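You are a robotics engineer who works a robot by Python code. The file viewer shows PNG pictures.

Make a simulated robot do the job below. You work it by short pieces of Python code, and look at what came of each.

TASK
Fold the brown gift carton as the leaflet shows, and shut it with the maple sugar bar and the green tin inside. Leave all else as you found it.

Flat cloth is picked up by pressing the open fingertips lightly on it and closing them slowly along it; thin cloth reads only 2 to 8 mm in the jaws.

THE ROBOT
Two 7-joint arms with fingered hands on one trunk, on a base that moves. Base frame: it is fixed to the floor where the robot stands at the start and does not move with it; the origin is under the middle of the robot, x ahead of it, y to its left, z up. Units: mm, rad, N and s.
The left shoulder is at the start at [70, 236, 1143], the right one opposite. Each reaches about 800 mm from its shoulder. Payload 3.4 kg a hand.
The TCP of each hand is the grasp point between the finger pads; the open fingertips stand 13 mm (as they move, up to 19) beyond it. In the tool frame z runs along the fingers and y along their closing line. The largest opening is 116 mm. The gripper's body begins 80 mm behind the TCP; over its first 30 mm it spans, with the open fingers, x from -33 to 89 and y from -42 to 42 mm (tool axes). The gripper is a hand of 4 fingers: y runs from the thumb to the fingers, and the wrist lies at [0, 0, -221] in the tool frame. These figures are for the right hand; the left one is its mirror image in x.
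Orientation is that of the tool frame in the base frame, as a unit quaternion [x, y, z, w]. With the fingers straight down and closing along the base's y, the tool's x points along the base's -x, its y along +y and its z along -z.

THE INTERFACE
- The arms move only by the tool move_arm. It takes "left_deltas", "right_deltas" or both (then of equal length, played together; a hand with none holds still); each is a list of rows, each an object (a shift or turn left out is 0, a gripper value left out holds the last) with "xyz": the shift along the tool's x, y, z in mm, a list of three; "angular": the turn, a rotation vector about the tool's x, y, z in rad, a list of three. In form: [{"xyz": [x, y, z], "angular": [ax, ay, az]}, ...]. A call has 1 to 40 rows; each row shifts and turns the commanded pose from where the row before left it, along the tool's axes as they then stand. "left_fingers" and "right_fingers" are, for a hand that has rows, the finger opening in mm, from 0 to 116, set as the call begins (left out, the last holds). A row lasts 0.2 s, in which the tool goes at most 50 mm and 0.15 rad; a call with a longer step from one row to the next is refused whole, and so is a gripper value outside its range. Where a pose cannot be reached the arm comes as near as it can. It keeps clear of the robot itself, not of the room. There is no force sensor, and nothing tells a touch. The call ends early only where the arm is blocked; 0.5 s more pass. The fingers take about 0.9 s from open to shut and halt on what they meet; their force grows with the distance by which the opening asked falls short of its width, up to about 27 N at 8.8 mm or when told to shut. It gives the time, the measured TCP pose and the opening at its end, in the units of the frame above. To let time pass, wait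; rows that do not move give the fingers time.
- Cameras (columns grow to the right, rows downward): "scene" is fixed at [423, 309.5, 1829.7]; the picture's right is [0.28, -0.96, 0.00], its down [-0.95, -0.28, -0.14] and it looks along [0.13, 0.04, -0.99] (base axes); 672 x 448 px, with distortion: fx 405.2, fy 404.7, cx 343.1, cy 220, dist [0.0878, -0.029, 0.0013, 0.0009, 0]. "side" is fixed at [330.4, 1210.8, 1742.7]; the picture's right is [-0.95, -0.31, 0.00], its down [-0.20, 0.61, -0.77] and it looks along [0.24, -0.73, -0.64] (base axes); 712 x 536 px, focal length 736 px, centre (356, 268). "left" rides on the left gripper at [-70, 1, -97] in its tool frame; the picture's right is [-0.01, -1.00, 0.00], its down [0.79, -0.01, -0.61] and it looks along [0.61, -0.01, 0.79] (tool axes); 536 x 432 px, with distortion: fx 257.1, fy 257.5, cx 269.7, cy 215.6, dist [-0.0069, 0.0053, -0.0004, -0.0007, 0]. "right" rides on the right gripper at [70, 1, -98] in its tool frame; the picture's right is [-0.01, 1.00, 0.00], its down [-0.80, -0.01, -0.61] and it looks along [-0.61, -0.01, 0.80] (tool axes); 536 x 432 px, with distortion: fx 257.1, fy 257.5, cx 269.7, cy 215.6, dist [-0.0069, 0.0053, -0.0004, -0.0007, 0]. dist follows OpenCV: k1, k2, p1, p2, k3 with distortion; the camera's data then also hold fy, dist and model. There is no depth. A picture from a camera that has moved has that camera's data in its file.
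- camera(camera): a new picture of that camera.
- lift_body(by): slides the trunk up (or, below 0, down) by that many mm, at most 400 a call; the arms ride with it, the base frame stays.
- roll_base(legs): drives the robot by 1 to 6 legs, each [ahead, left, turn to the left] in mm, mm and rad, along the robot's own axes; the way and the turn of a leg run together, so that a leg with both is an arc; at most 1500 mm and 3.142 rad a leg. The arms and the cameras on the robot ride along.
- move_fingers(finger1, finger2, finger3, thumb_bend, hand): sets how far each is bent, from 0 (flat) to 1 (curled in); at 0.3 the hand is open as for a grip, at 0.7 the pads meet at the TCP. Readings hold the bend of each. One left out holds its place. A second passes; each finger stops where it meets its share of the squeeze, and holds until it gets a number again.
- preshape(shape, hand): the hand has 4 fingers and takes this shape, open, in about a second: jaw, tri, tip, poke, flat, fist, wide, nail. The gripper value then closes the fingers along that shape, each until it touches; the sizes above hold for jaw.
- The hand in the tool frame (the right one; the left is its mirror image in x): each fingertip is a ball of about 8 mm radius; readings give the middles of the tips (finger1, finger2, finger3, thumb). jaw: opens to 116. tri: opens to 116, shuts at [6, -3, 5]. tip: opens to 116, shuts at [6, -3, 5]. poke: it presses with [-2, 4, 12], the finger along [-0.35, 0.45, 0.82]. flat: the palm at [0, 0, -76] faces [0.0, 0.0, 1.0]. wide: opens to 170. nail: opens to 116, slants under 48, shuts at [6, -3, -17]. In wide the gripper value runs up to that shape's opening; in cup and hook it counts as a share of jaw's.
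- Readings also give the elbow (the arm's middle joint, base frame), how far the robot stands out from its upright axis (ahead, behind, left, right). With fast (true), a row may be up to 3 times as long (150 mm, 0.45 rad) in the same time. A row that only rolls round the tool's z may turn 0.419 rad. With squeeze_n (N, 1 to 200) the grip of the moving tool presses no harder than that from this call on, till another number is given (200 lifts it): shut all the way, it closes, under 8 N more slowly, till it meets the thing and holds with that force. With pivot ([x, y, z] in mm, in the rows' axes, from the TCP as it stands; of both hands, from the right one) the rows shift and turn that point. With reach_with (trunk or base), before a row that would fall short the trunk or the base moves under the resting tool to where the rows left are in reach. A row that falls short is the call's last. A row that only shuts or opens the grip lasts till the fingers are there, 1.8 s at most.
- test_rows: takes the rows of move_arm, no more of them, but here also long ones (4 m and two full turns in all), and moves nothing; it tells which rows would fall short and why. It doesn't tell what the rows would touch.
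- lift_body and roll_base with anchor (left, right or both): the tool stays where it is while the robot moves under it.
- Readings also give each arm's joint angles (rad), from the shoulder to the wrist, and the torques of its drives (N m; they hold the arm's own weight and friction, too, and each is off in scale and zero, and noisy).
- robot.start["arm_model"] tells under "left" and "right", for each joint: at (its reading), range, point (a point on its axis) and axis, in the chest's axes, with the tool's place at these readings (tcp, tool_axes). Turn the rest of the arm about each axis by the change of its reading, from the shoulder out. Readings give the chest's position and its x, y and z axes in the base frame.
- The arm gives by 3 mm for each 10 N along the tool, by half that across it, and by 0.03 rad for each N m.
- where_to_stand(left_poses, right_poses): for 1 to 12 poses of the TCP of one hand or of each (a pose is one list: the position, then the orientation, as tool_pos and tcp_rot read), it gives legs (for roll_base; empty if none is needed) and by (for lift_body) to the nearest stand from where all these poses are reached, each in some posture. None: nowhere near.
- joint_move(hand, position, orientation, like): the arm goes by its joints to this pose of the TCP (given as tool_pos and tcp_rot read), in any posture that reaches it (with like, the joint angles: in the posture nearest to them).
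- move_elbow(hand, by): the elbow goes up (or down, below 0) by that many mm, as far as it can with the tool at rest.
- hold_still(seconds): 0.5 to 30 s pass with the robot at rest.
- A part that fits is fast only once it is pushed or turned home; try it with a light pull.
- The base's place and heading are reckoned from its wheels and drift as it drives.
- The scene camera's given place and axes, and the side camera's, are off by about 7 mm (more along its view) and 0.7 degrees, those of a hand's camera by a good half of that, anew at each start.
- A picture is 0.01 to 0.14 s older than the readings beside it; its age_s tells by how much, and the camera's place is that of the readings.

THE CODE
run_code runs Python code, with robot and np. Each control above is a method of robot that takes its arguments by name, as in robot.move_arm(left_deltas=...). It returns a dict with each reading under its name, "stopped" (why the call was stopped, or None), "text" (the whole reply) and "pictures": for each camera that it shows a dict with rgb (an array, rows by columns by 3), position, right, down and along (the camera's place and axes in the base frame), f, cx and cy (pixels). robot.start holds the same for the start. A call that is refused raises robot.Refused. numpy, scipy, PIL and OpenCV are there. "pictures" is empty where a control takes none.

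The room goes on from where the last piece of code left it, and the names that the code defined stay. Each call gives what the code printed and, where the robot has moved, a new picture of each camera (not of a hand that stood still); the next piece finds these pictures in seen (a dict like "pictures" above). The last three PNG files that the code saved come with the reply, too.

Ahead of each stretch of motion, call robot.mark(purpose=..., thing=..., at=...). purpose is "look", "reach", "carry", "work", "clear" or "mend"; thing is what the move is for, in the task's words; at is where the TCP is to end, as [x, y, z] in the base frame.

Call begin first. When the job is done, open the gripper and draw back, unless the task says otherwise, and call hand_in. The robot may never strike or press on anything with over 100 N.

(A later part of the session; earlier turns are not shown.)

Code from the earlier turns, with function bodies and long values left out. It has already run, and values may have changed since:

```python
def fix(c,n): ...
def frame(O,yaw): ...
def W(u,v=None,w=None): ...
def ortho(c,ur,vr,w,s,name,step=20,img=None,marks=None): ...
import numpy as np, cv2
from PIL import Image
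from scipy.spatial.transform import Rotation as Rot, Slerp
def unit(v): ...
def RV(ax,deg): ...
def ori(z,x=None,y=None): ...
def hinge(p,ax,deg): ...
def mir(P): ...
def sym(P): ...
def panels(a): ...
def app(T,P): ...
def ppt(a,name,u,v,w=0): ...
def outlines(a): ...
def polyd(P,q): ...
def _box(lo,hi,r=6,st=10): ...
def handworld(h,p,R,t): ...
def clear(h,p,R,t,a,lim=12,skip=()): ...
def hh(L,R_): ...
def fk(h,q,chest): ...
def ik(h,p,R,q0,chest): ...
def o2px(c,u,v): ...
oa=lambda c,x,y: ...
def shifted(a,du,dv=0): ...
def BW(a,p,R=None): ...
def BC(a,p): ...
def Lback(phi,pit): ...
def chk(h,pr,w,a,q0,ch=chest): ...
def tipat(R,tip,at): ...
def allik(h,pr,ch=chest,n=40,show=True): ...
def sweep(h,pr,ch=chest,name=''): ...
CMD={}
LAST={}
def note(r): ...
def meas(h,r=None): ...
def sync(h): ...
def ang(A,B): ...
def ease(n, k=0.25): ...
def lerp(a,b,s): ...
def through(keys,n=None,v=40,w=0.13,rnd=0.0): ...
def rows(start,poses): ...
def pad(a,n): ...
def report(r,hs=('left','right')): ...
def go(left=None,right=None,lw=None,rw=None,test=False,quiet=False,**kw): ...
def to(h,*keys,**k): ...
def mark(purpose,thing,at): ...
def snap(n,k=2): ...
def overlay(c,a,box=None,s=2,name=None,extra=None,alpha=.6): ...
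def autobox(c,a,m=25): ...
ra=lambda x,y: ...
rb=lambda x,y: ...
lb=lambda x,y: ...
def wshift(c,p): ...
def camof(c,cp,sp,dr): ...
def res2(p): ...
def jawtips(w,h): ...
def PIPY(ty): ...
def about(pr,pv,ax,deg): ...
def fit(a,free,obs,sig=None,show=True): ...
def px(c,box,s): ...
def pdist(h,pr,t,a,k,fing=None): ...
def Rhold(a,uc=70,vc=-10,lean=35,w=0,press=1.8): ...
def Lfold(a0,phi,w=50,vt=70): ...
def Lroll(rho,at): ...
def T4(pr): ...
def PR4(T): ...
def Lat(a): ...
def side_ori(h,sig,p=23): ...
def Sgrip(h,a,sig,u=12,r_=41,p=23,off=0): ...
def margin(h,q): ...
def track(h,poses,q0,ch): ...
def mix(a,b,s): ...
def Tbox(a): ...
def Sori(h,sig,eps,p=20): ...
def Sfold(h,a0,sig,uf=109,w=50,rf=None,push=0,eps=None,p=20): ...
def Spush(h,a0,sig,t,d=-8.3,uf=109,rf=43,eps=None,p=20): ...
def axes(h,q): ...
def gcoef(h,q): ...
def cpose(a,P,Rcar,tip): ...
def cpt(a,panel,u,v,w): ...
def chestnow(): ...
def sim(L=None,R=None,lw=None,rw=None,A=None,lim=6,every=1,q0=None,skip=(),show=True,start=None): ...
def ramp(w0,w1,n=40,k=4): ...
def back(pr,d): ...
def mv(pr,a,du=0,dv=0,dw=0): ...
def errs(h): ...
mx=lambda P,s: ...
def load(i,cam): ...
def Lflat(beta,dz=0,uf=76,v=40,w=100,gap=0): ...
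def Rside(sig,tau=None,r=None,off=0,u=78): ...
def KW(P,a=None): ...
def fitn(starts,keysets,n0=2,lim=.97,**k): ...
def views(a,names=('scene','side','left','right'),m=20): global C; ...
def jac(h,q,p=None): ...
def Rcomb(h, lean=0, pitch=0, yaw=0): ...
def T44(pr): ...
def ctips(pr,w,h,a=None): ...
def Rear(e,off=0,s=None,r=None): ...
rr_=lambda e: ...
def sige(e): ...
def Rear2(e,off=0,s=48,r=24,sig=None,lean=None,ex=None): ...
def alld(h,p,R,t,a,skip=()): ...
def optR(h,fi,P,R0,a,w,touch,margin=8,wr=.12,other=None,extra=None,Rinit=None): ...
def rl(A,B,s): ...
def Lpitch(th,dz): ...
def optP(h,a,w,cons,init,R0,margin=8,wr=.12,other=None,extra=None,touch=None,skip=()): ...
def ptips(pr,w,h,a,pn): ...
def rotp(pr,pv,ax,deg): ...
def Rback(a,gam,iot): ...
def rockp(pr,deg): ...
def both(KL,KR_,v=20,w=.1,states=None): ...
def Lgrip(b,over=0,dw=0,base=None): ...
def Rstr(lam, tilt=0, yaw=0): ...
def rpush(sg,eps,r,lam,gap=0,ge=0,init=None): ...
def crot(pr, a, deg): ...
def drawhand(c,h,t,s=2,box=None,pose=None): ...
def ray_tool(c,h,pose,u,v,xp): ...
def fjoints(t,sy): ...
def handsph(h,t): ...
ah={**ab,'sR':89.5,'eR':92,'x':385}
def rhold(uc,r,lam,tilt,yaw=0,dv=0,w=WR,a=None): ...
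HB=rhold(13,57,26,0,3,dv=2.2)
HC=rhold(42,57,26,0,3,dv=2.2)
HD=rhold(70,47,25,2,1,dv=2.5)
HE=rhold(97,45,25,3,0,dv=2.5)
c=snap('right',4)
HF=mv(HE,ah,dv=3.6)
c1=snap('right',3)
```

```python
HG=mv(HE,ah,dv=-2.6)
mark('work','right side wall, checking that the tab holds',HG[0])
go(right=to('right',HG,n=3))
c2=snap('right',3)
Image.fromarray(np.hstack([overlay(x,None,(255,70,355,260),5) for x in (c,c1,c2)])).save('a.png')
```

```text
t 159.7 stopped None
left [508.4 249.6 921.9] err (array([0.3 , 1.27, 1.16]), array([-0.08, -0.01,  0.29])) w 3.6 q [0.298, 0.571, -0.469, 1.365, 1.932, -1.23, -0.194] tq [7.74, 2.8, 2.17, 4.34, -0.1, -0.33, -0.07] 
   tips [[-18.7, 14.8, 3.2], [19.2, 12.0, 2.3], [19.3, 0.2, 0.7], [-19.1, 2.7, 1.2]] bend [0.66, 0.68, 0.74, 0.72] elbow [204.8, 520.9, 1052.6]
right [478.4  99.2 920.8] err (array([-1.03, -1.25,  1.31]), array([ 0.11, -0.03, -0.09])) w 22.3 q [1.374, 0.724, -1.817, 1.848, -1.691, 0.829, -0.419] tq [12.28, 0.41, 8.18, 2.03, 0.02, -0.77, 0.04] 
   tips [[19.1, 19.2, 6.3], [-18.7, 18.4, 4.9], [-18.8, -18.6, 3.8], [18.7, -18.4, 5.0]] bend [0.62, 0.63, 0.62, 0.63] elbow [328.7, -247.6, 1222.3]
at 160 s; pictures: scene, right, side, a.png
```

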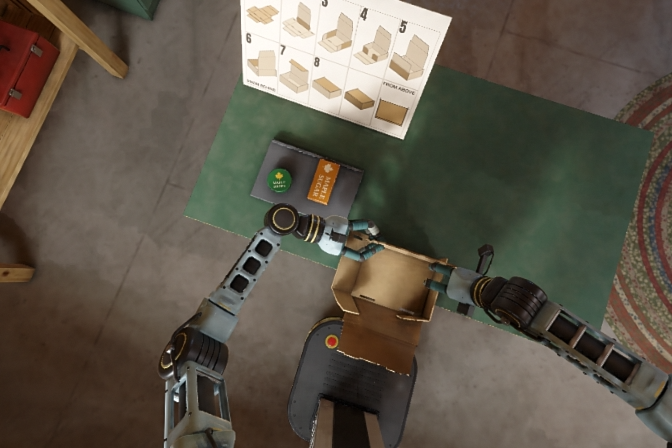

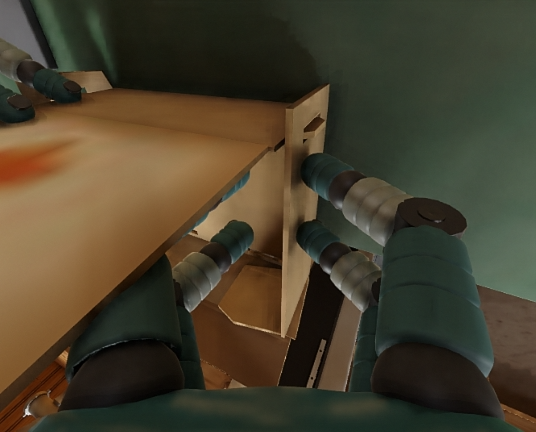

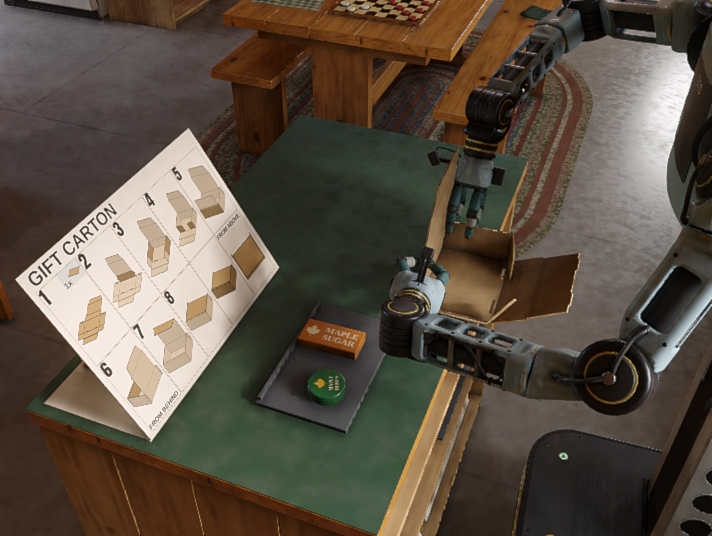

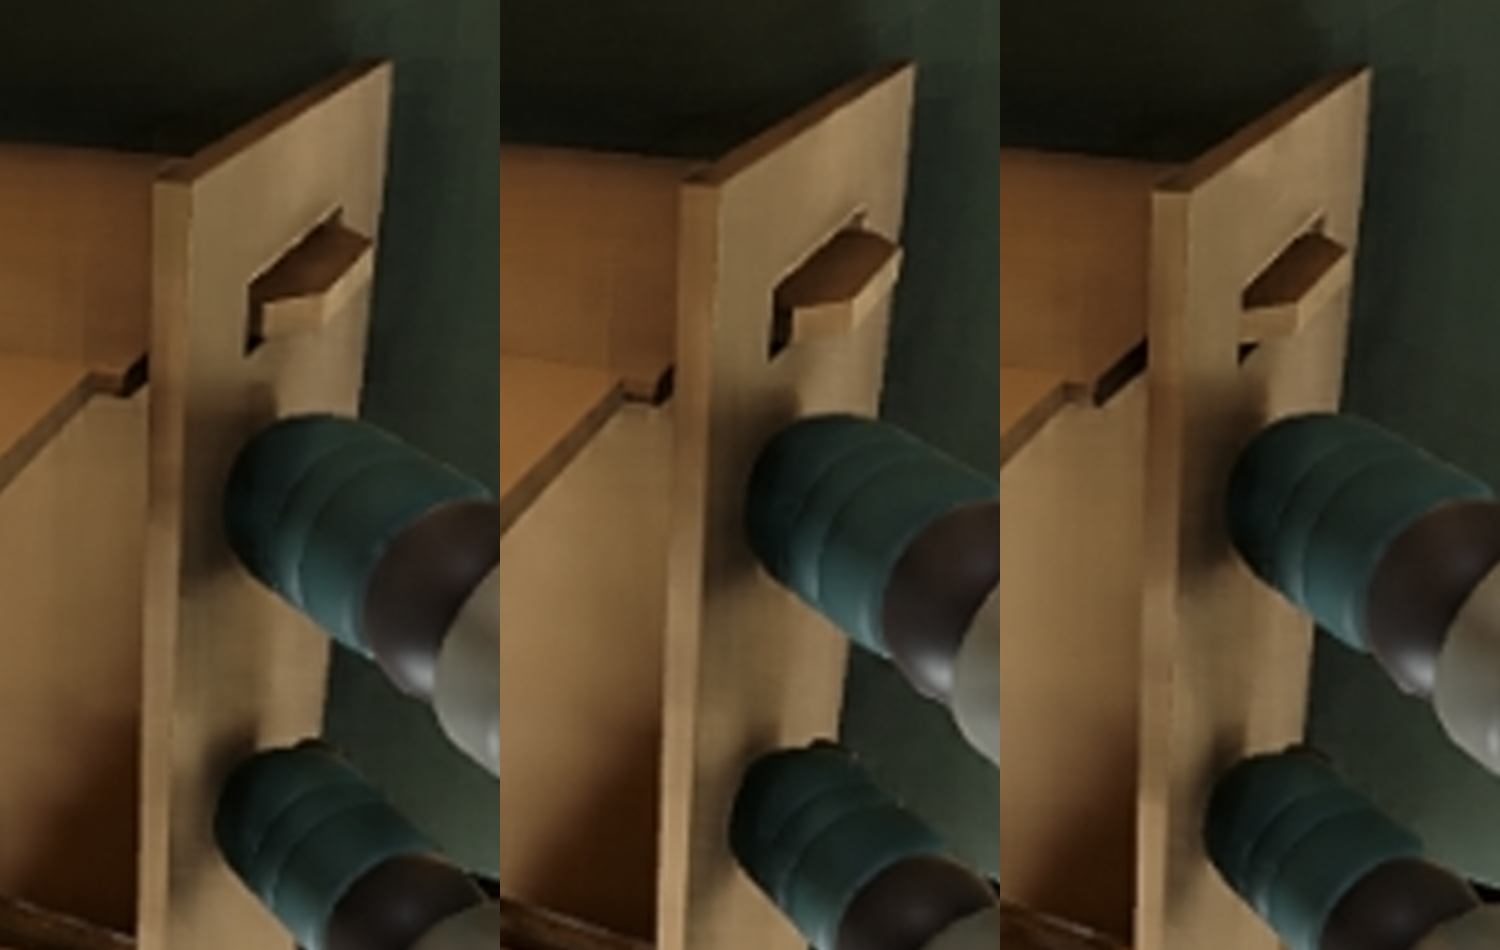

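```python
mark('work','right side wall, held on the tab',HG[0])
go(right=[CMD['right']],rw=0)
c3=snap('right',3)
Image.fromarray(np.hstack([overlay(x,None,(205,70,355,350),4) for x in (c2,c3)])).save('c.png')
views({**ah,'sR':87,'eR':75,'front':25,'y':186})
```

```text
t 160.6 stopped None
left [508.3 249.6 921.9] err (array([0.2 , 1.27, 1.16]), array([-0.08, -0.01,  0.29])) w 3.6 q [0.298, 0.571, -0.469, 1.363, 1.932, -1.23, -0.194] tq [7.63, 2.82, 2.08, 4.66, -0.11, -0.28, -0.03] 
   tips [[-18.7, 14.8, 3.2], [19.2, 12.0, 2.3], [19.3, 0.2, 0.7], [-19.1, 2.7, 1.2]] bend [0.66, 0.68, 0.74, 0.72] elbow [204.8, 520.9, 1052.6]
right [478.5  99.  920.8] err (array([-0.93, -1.45,  1.31]), array([-0.  , -0.03, -0.09])) w 6.8 q [1.374, 0.726, -1.817, 1.848, -1.693, 0.829, -0.419] tq [11.97, -0.38, 8.01, 1.84, 0.03, -0.8, 0.04] 
   tips [[19.1, 19.2, 6.3], [-19.2, 19.6, 5.0], [-19.4, -9.9, 4.8], [19.2, -8.3, 4.7]] bend [0.63, 0.62, 0.69, 0.7] elbow [328.7, -247.6, 1222.3]
scene (311, 207, 477, 395) 4.149
side (381, 124, 600, 342) 3.562
at 161 s; pictures: scene, right, side, c.png, a.png, b.png
```

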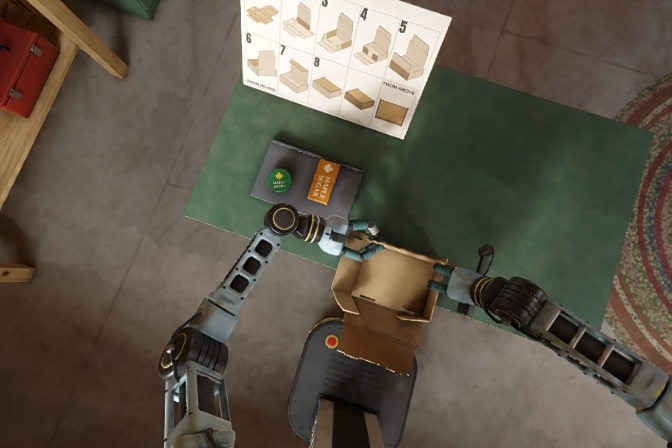

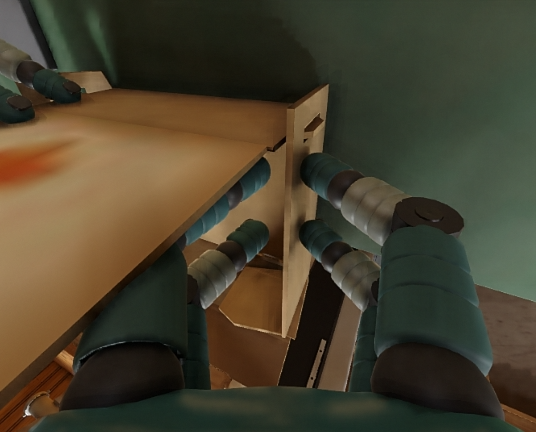

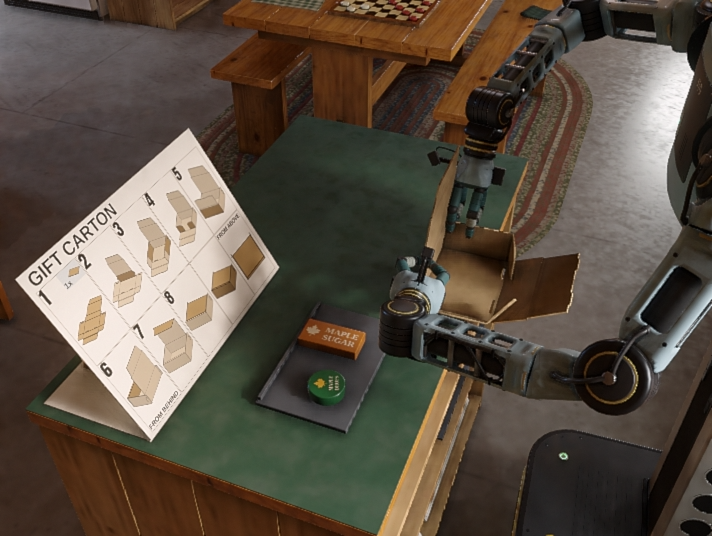

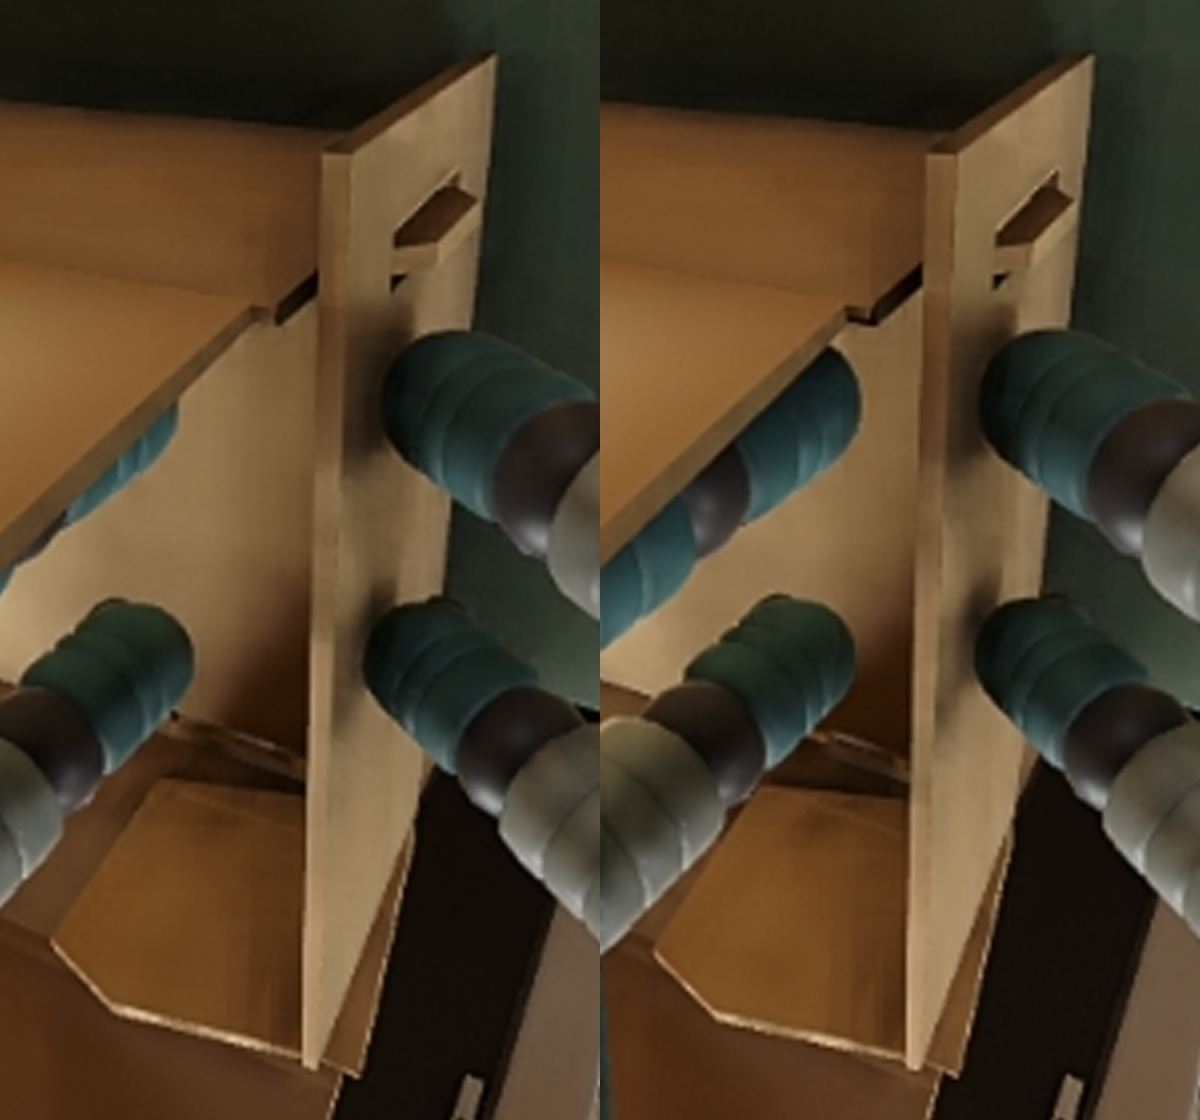

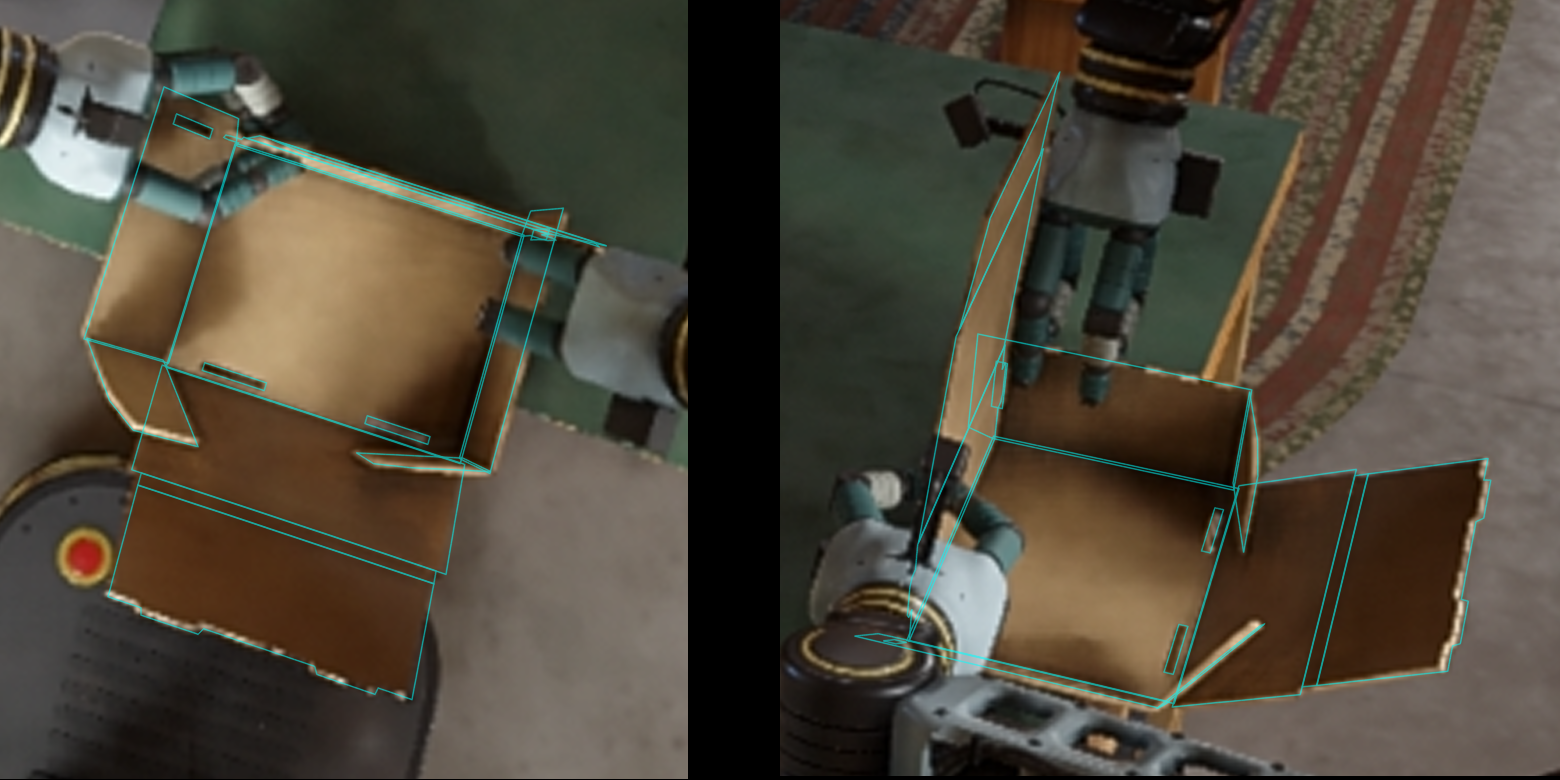

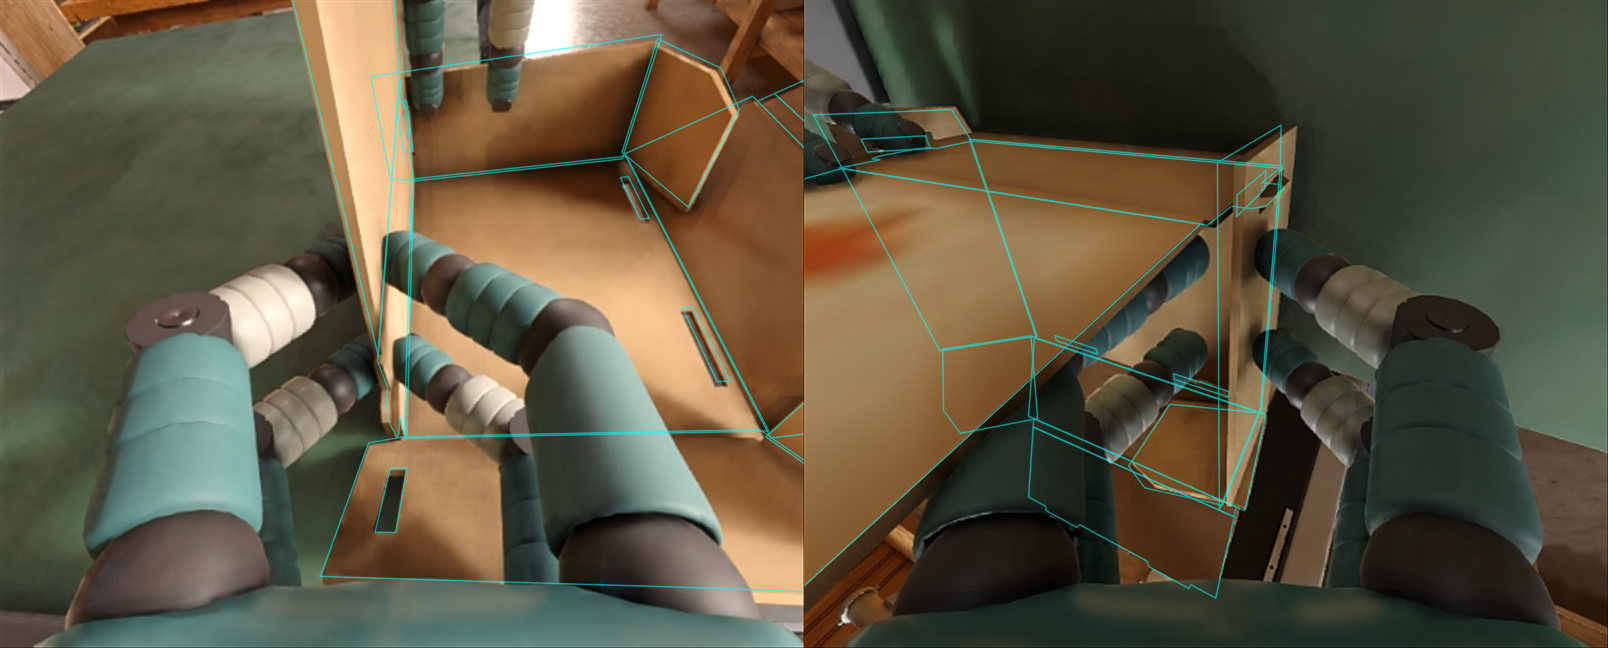

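```python
r=note(robot.hold_still(seconds=1));report(r)
```

```text
t 161.6 stopped None
left [508.2 249.9 921.9] err (array([0.1 , 1.57, 1.16]), array([-0.26,  0.04,  0.34])) w 3.6 q [0.298, 0.571, -0.468, 1.363, 1.934, -1.232, -0.195] tq [7.59, 2.22, 1.73, 4.82, -0.08, -0.28, -0.07] 
   tips [[-18.7, 14.8, 3.2], [19.2, 12.0, 2.3], [19.3, 0.2, 0.7], [-19.1, 2.7, 1.2]] bend [0.66, 0.68, 0.74, 0.72] elbow [204.8, 520.9, 1052.6]
right [478.4  98.5 919.2] err (array([-1.03, -1.95, -0.29]), array([-0.22,  0.11, -0.18])) w 3.7 q [1.374, 0.724, -1.819, 1.847, -1.695, 0.834, -0.415] tq [14.31, -2.61, 11.0, 3.07, 0.25, -2.44, 0.03] 
   tips [[19.1, 13.3, 3.1], [-19.1, 12.6, 2.5], [-18.8, -1.5, 2.1], [18.8, -0.7, 1.5]] bend [0.67, 0.67, 0.74, 0.73] elbow [328.7, -247.6, 1222.3]
at 162 s; pictures: scene, right, side
```

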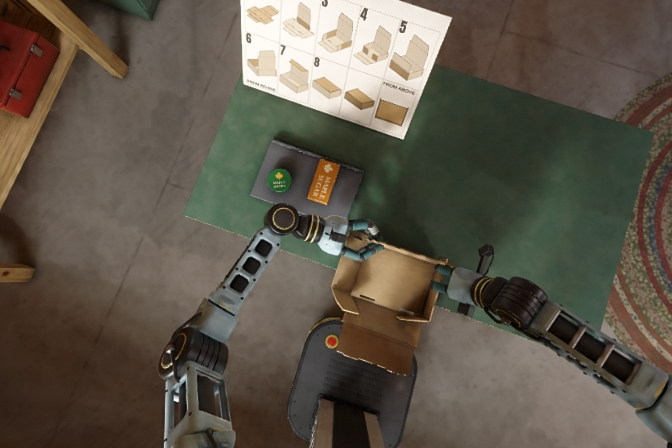

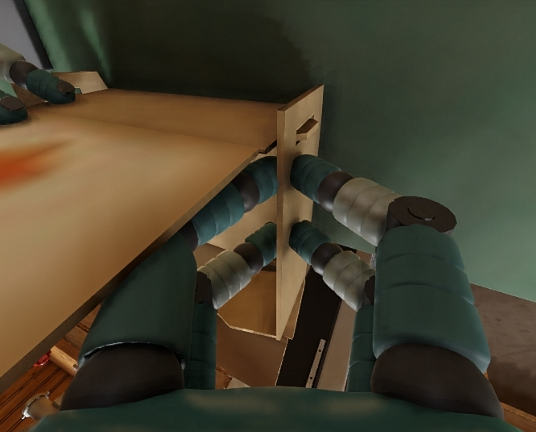

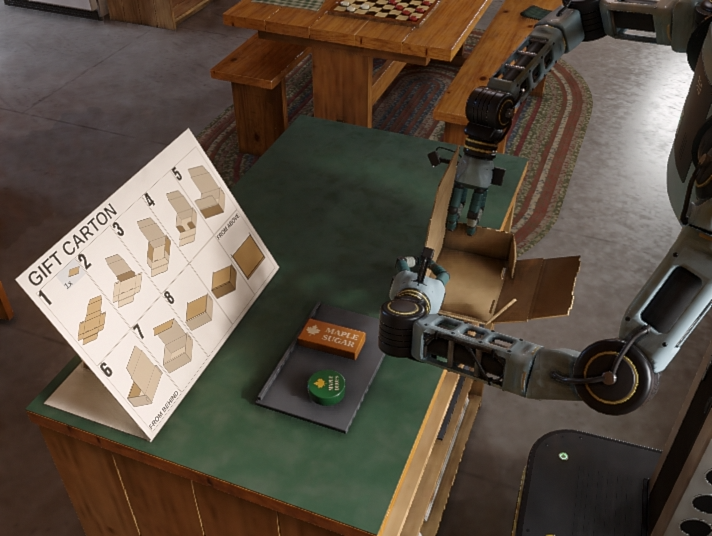

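```python
ah2={**ah,'sR':88,'eR':75,'front':23,'y':186}
views(ah2)
print(ctips(meas('right'),np.array(LAST['right_fingertips']),'right',ah2))
print(gcoef('right',np.array(LAST['right_joint angles'])))
```

```text
scene (311, 207, 477, 395) 4.149
side (381, 124, 601, 342) 3.545
[[115.0, -96.0, 49.0], [77.0, -95.0, 48.0], [77.0, -82.0, 54.0], [115.0, -84.0, 56.0]]
[ 0.1 -0.4 -0. ]
at 162 s; pictures: a.png, b.png
```

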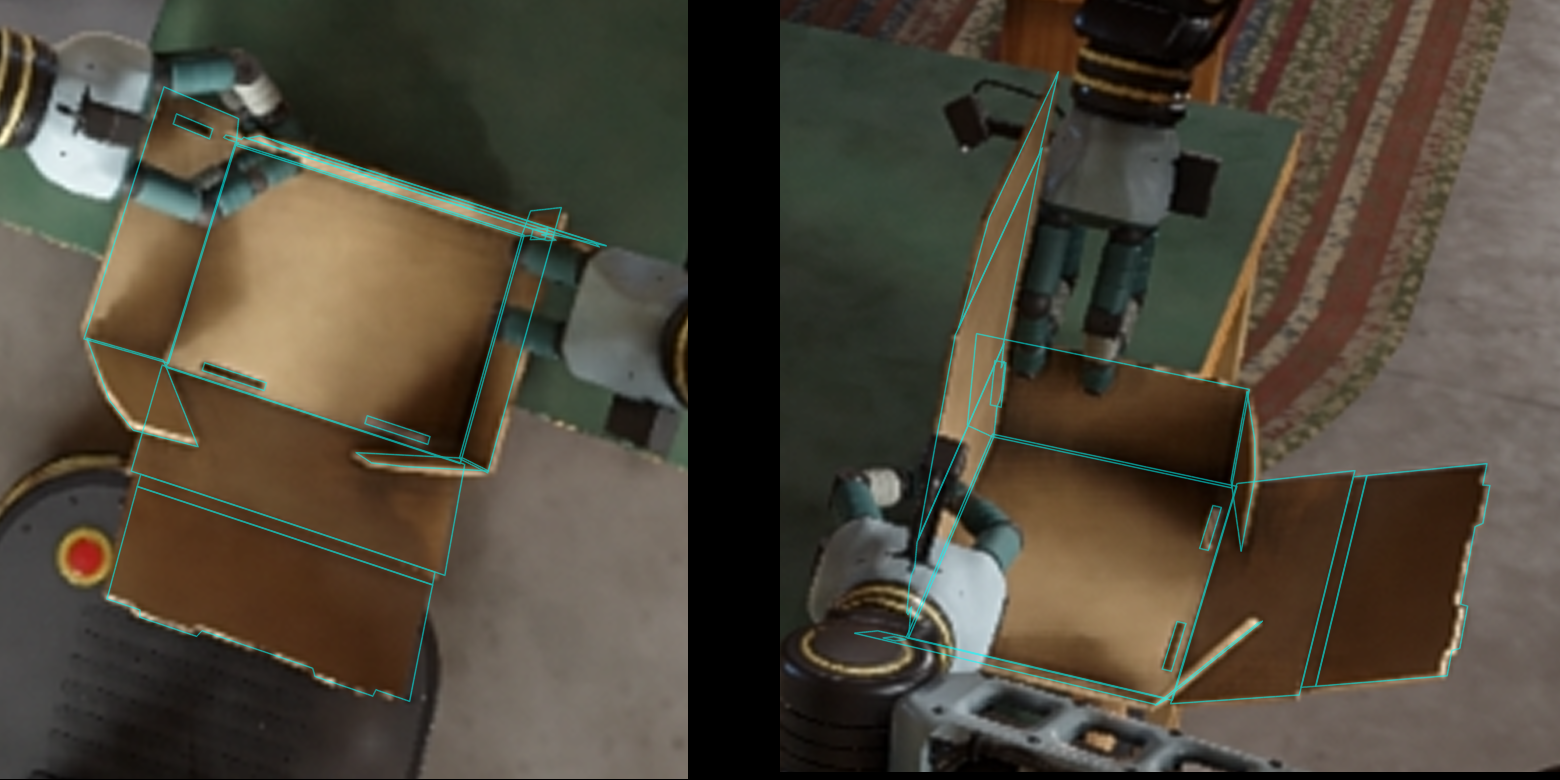

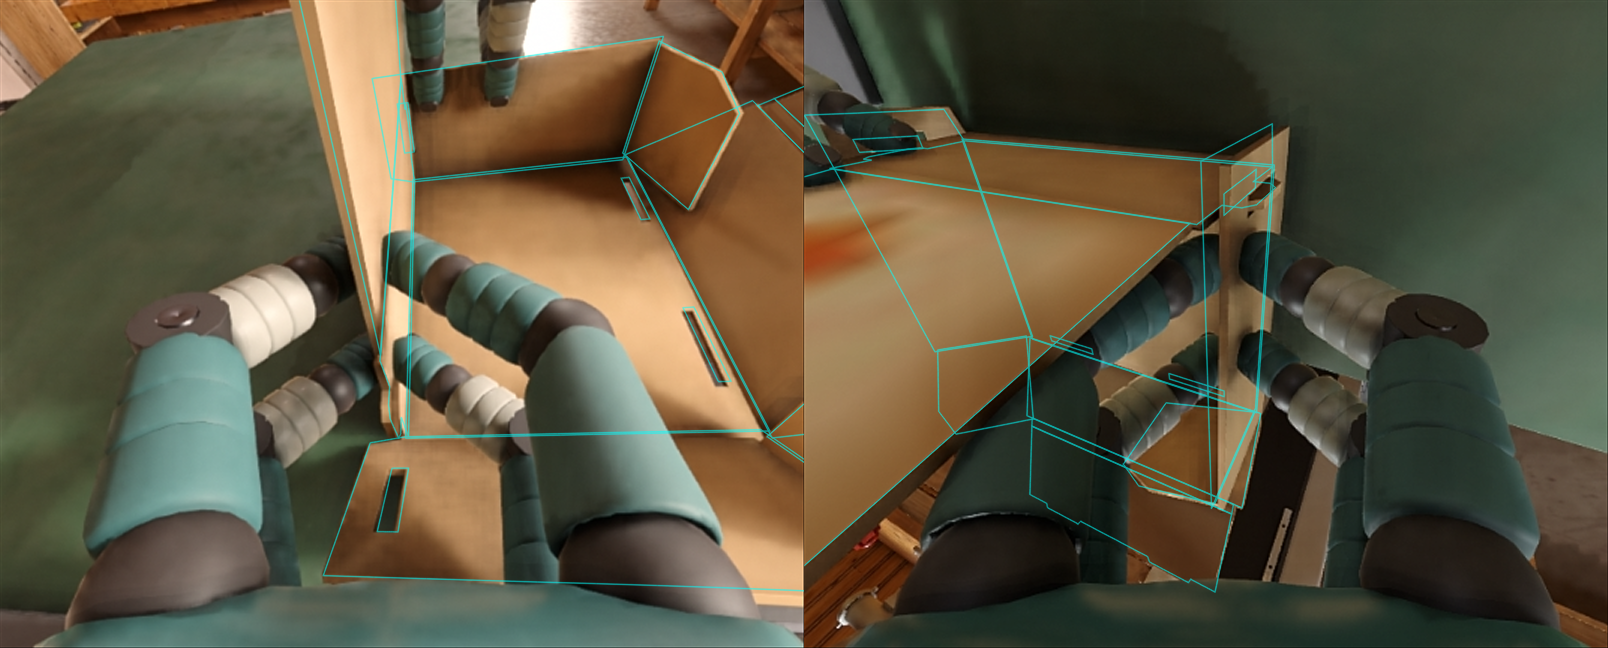

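```python
HP=mv(CMD['right'],ah2,dv=-0.8,dw=-7.5)
mark('work','right side wall, held down',HP[0])
go(right=to('right',HP,n=3))
views(ah2,('right','left'))
print(ctips(meas('right'),np.array(LAST['right_fingertips']),'right',ah2))
```

```text
t 162.7 stopped None
left [508.2 250.  921.8] err (array([0.1 , 1.67, 1.06]), array([-0.04,  0.05,  0.35])) w 3.6 q [0.3, 0.569, -0.468, 1.36, 1.932, -1.232, -0.195] tq [8.31, 1.24, 1.34, 5.58, 0.36, -0.63, -0.05] 
   tips [[-18.7, 14.8, 3.2], [19.2, 12.0, 2.3], [19.3, 0.2, 0.7], [-19.1, 2.7, 1.2]] bend [0.66, 0.68, 0.74, 0.72] elbow [206.1, 524.9, 1057.7]
right [478.6  98.4 917.6] err (array([-0.81, -1.25,  5.61]), array([-0.34, -0.11, -0.24])) w 4.3 q [1.368, 0.723, -1.82, 1.84, -1.702, 0.829, -0.417] tq [9.37, -2.8, 6.28, 1.97, 0.17, -1.6, 0.03] 
   tips [[19.1, 13.3, 3.1], [-19.1, 12.6, 2.5], [-18.8, -1.5, 2.1], [18.8, -0.7, 1.5]] bend [0.68, 0.67, 0.74, 0.74] elbow [329.6, -246.9, 1221.5]
right (0, 0, 536, 432) 1.455
left (0, 0, 536, 432) 1.455
[[115.0, -96.0, 47.0], [77.0, -95.0, 46.0], [77.0, -82.0, 52.0], [115.0, -84.0, 54.0]]
at 163 s; pictures: scene, side, a.png
```

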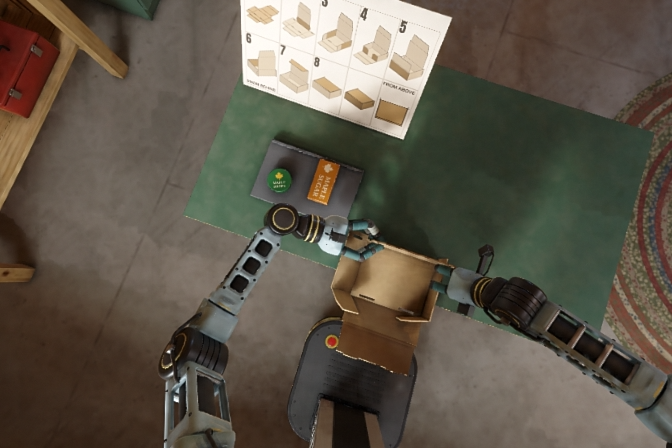

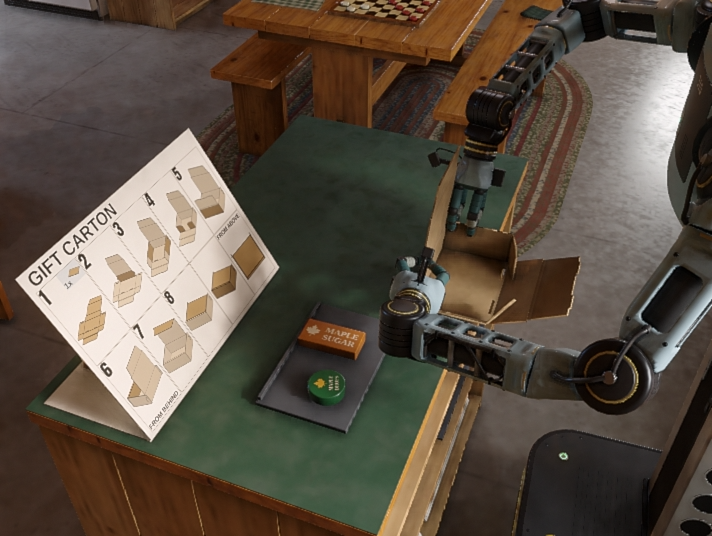

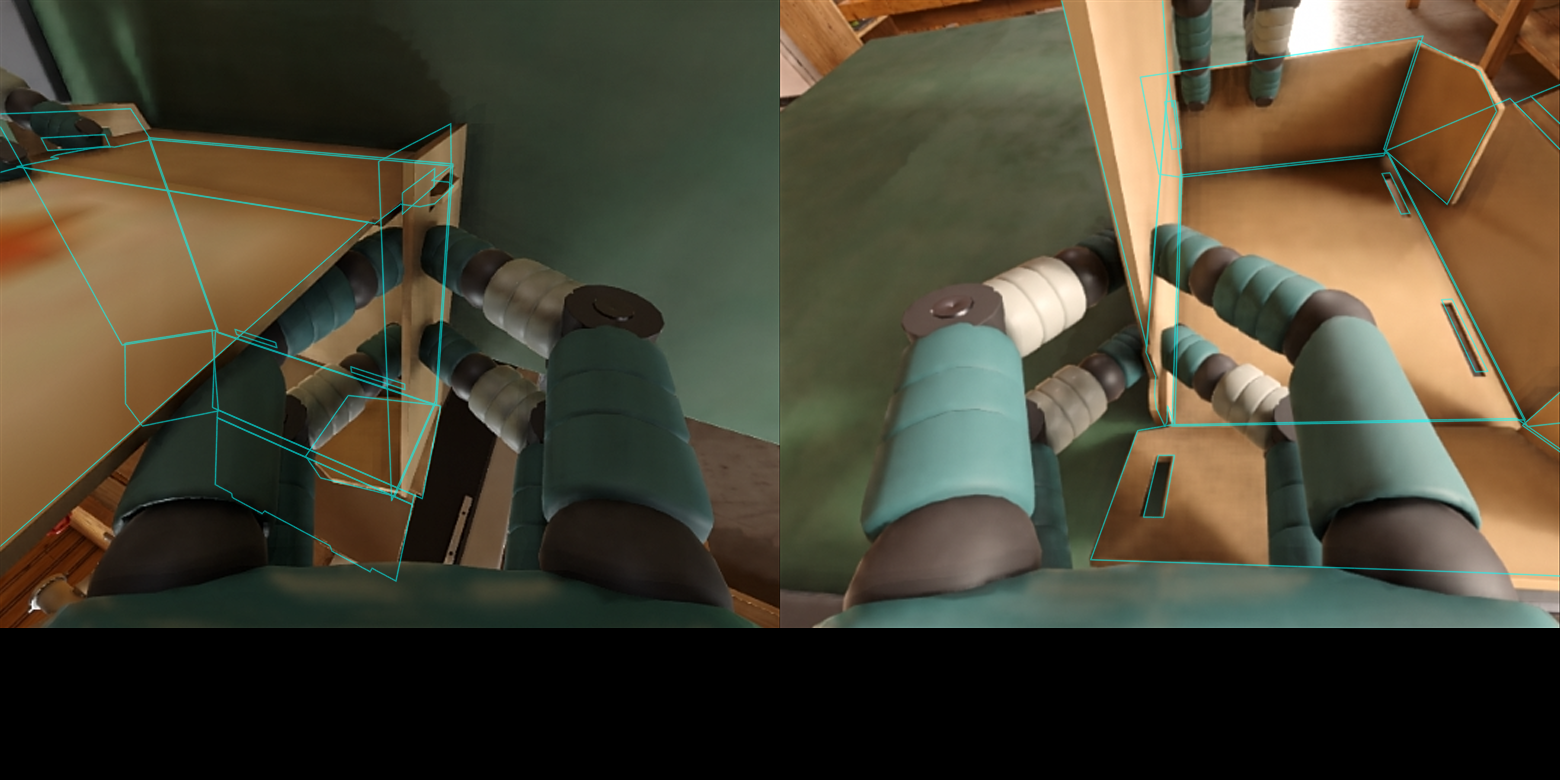

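```python
def jac(h,q):
    p0,R0,_=fk(h,q,chestnow());J=np.zeros((6,7))
    for i in range(7):
        d=np.zeros(7);d[i]=1e-4;p,R,_=fk(h,q+d,chestnow());J[:3,i]=(p-p0)/1e-4/1000;J[3:,i]=Rot.from_matrix(R@R0.T).as_rotvec()/1e-4
    return J
SG=np.array([.4,.4,.35,.3,.1,.1,.04])
def force(h,tq,tq0,q=None):
    """force (N) and moment (N mm) that the hand puts on the thing, relative to tq0"""
    q=np.array(LAST[h+'_joint angles']) if q is None else np.array(q);J=jac(h,q);d=np.array(tq)-np.array(tq0)
    A=np.vstack([J.T/SG[:,None],np.c_[np.zeros((3,3)),np.eye(3)/.25]]);x=np.linalg.lstsq(A,np.r_[d/SG,0,0,0],rcond=None)[0]
    return x[:3].round(1),(x[3:]*1000).round(0),(d-J.T@x).round(1)
R0t=[12.28,0.41,8.18,2.03,0.02,-0.77,0.04]
for nm,t in [('HE',[12.11,-1.13,8.65,1.47,-0.13,-1.31,-0.01]),('HF',[12.26,-2.6,9.5,2.9,0.17,-2.17,0.01]),('closing',[11.97,-0.38,8.01,1.84,0.03,-0.8,0.04]),('pinched',[14.31,-2.61,11.0,3.07,0.25,-2.44,0.03]),('pressed',LAST['right_joint torques'])]: print('R',nm,force('right',t,R0t))
L0t=[7.89,3.88,2.87,3.96,-0.21,-0.04,-0.05]
for nm,t in [('free',[8.24,3.6,3.08,4.52,-0.03,-0.06,-0.03]),('HE',[7.58,3.6,2.3,4.47,-0.12,-0.17,-0.03]),('HF',[7.84,2.42,1.89,4.92,0.03,-0.31,-0.03]),('HG',[7.74,2.8,2.17,4.34,-0.1,-0.33,-0.07]),('pinched',[7.59,2.22,1.73,4.82,-0.08,-0.28,-0.07]),('pressed',LAST['left_joint torques'])]: print('L',nm,force('left',t,L0t))
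c4=snap('right',3)
Image.fromarray(np.hstack([overlay(x,None,(205,70,355,350),4) for x in (c3,c4)])).save('a.png')
```

```text
R HE (array([ 3.1,  4.2, -3. ]), array([-138.,  140.,  103.]), array([-0. , -0.3,  0.2, -0.2,  0. ,  0. , -0. ]))
R HF (array([ 2.3,  8. , -2.3]), array([-24.,   8.,  34.]), array([ 0. , -0.1, -0. , -0. ,  0. ,  0. , -0. ]))
R closing (array([ 0.8,  1.6, -1.6]), array([-134.,  101.,   35.]), array([ 0.1, -0.3,  0. , -0.1,  0. ,  0. , -0. ]))
R pinched (array([2.4, 7.3, 2.6]), array([-66.,  63.,  33.]), array([ 0.3, -0.2, -0.2, -0.1,  0. ,  0. , -0. ]))
R pressed (array([  2.9,   9. , -11.1]), array([ 10., 163.,  78.]), array([ 0.3, -0.2, -0.2, -0.2,  0.1,  0. , -0. ]))
L free (array([-0.1, -0.5,  1.2]), array([81., 15., 22.]), array([-0.1,  0. ,  0.1,  0.1, -0. ,  0. ,  0. ]))
L HE (array([-1. , -1.1,  0.3]), array([44., -3., 77.]), array([-0.1,  0.2, -0.1,  0.2,  0. ,  0. ,  0. ]))
L HF (array([-0.9, -3.2,  0.6]), array([ 69.,  27., -14.]), array([ 0.1,  0.1, -0.1,  0.1, -0. ,  0. ,  0. ]))
L HG (array([-0.8, -1.9, -0. ]), array([-12.,   4., -75.]), array([ 0.1, -0.1,  0. , -0.1, -0. , -0. , -0. ]))
L pinched (array([-0.8, -3.7, -0.1]), array([ 53., -13., -21.]), array([ 0., -0.,  0.,  0., -0., -0.,  0.]))
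L pressed (array([-1.6, -5.2,  1.7]), array([  64.,   45., -132.]), array([ 0.3, -0. , -0.1, -0.1, -0. , -0. ,  0. ]))
at 163 s; pictures: a.png
```

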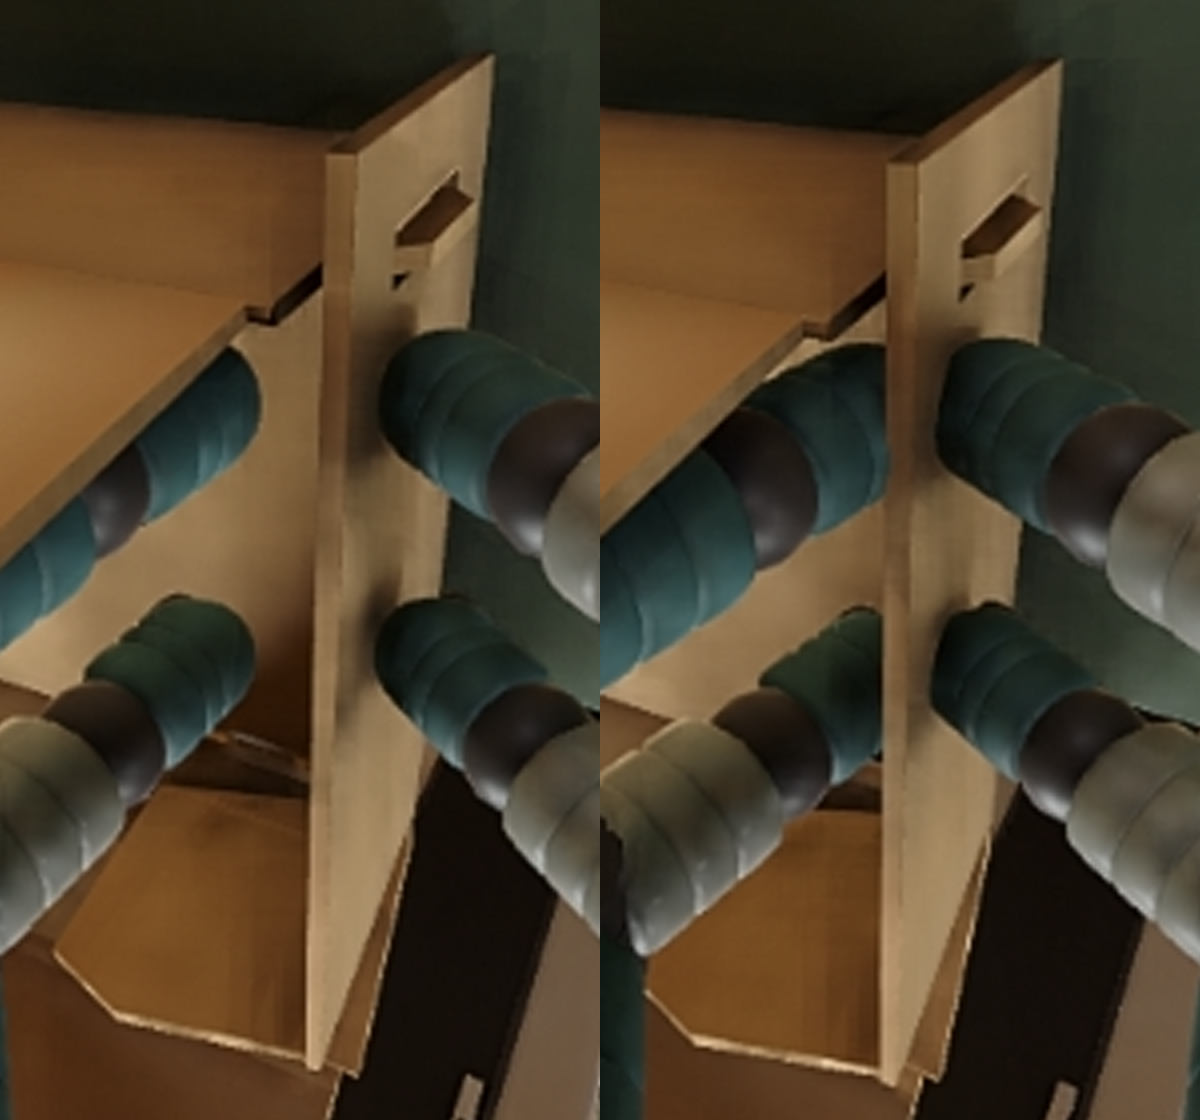

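```python
tnow=np.array(LAST['right_fingertips'],float)
def rh2(uc,wz,lam,tilt,v=-98,w=18):
    R=Rstr(lam,tilt);tp=jawtips(w,'right');return cpose(ah2,[uc,v,wz],R,(tp[0]+tp[1])/2)
for uc,lam,tilt in [(100,3,8),(100,3,6),(101,4,7),(100,6,6),(101,2,5)]:
    pr=mv(rh2(uc,50,lam,tilt),ah2,dw=-1)
    m=[]
    for th in range(40,150,5):
        D,S,N=alld('right',*pr,tnow,{**ah2,'front':90,'ridge':th/2,'inner':th/2});m.append((float(D['inner'].min().round(1)),str(N[D['inner'].argmin()]),th))
    print(uc,lam,tilt,min(m),clear('right',*pr,tnow,{**ah2,'back':89.3},14),clear('right',*pr,18,ah2,14))
HN=rh2(100.5,50,4,7)
Rp=to('right',HN,w=.08)
sim(R=Rp,rw=18,A=ah2,lim=6);go(right=Rp,test=True);
print([ctips(p,18,'right',ah2)[:2] for p in Rp])
```

```text
100 3 8 (-0.4, 'f3m', 80) ['back:f4t 4.6(in)', 'lid:cam -0.8(out)', 'tuck:cam 4.7(out)', 'sR:f2t -3.2(out)'] ['back:f4t 2.7(in)', 'lid:cam -2.5(in)', 'tuck:wrist 3.3(in)', 'sR:f2t 1.2(out)']
100 3 6 (0.8, 'f3m', 80) ['back:f4t 4.4(in)', 'lid:cam -2.6(in)', 'tuck:wrist 1.7(in)', 'sR:f2t -3.1(out)'] ['back:f4t 2.6(in)', 'lid:cam -1.1(out)', 'tuck:wrist -1.5(in)', 'sR:f2t 1.2(out)']
101 4 7 (1.3, 'f3m', 80) ['back:f4t 3.5(in)', 'lid:cam -0.4(in)', 'tuck:wrist 5.3(in)', 'sR:f2t -3.1(out)'] ['back:f4t 1.7(in)', 'lid:body 0.0(in)', 'tuck:body 1.5(in)', 'sR:f2t 1.2(out)']
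100 6 6 (0.9, 'f3m', 85) ['back:f4t 4.4(in)', 'lid:body 2.4(in)', 'tuck:body 4.1(in)', 'sR:f2t -3.1(out)'] ['back:f4t 2.6(in)', 'lid:body -0.7(in)', 'tuck:body -0.5(in)', 'sR:f2t 1.1(out)']
101 2 5 (2.1, 'f3m', 85) ['back:f4t 3.3(in)', 'lid:cam -2.8(out)', 'tuck:wrist -3.2(in)', 'sR:f2t -3.2(out)'] ['back:f4t 1.6(in)', 'lid:body -3.0(in)', 'tuck:wrist -6.2(in)', 'sR:f1t 1.2(out)']
 0 R q[1.4 0.7 -1.8 1.8 -1.7 0.8 -0.4] ['back:f4t 5.2(in)', 'lid:body -1.9(in)', 'sR:f2t 0.4(out)']
 1 R q[1.4 0.6 -1.8 1.8 -1.8 0.9 -0.3] ['back:f4t 4.5(in)', 'lid:body -1.4(in)', 'sR:f2t 0.7(out)']
 2 R q[1.4 0.6 -1.9 1.8 -1.8 1.0 -0.3] ['back:f4t 3.9(in)', 'lid:body -0.9(in)', 'tuck:body 0.8(in)', 'sR:f2t 0.9(out)']
 3 R q[1.5 0.5 -1.9 1.8 -1.8 1.0 -0.2] ['back:f4t 3.2(in)', 'lid:body -0.4(in)', 'tuck:body 0.1(in)', 'sR:f2t 1.0(out)']
 4 R q[1.5 0.5 -1.9 1.8 -1.8 1.1 -0.2] ['back:f4t 2.5(in)', 'lid:body 0.2(in)', 'tuck:body 1.2(in)', 'sR:f2t 1.1(out)']
 5 R q[1.5 0.5 -1.9 1.8 -1.8 1.1 -0.1] ['back:f4t 2.2(in)', 'lid:cam -0.1(out)', 'tuck:body 1.9(in)', 'sR:f2t 1.1(out)']
6 rows: every row is in reach
right fingertips at the last pose, as now bent (base frame): [[501.0, 88.0, 919.0], [463.0, 89.0, 914.0], [464.0, 103.0, 916.0], [501.0, 102.0, 921.0]]
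[[[116.0, -98.0, 39.0], [78.0, -97.0, 37.0]], [[117.0, -98.0, 42.0], [79.0, -97.0, 40.0]], [[118.0, -98.0, 45.0], [80.0, -97.0, 42.0]], [[118.0, -98.0, 48.0], [81.0, -98.0, 44.0]], [[119.0, -98.0, 51.0], [81.0, -98.0, 47.0]], [[119.0, -98.0, 52.0], [82.0, -98.0, 48.0]]]
at 163 s; pictures: scene, side
```

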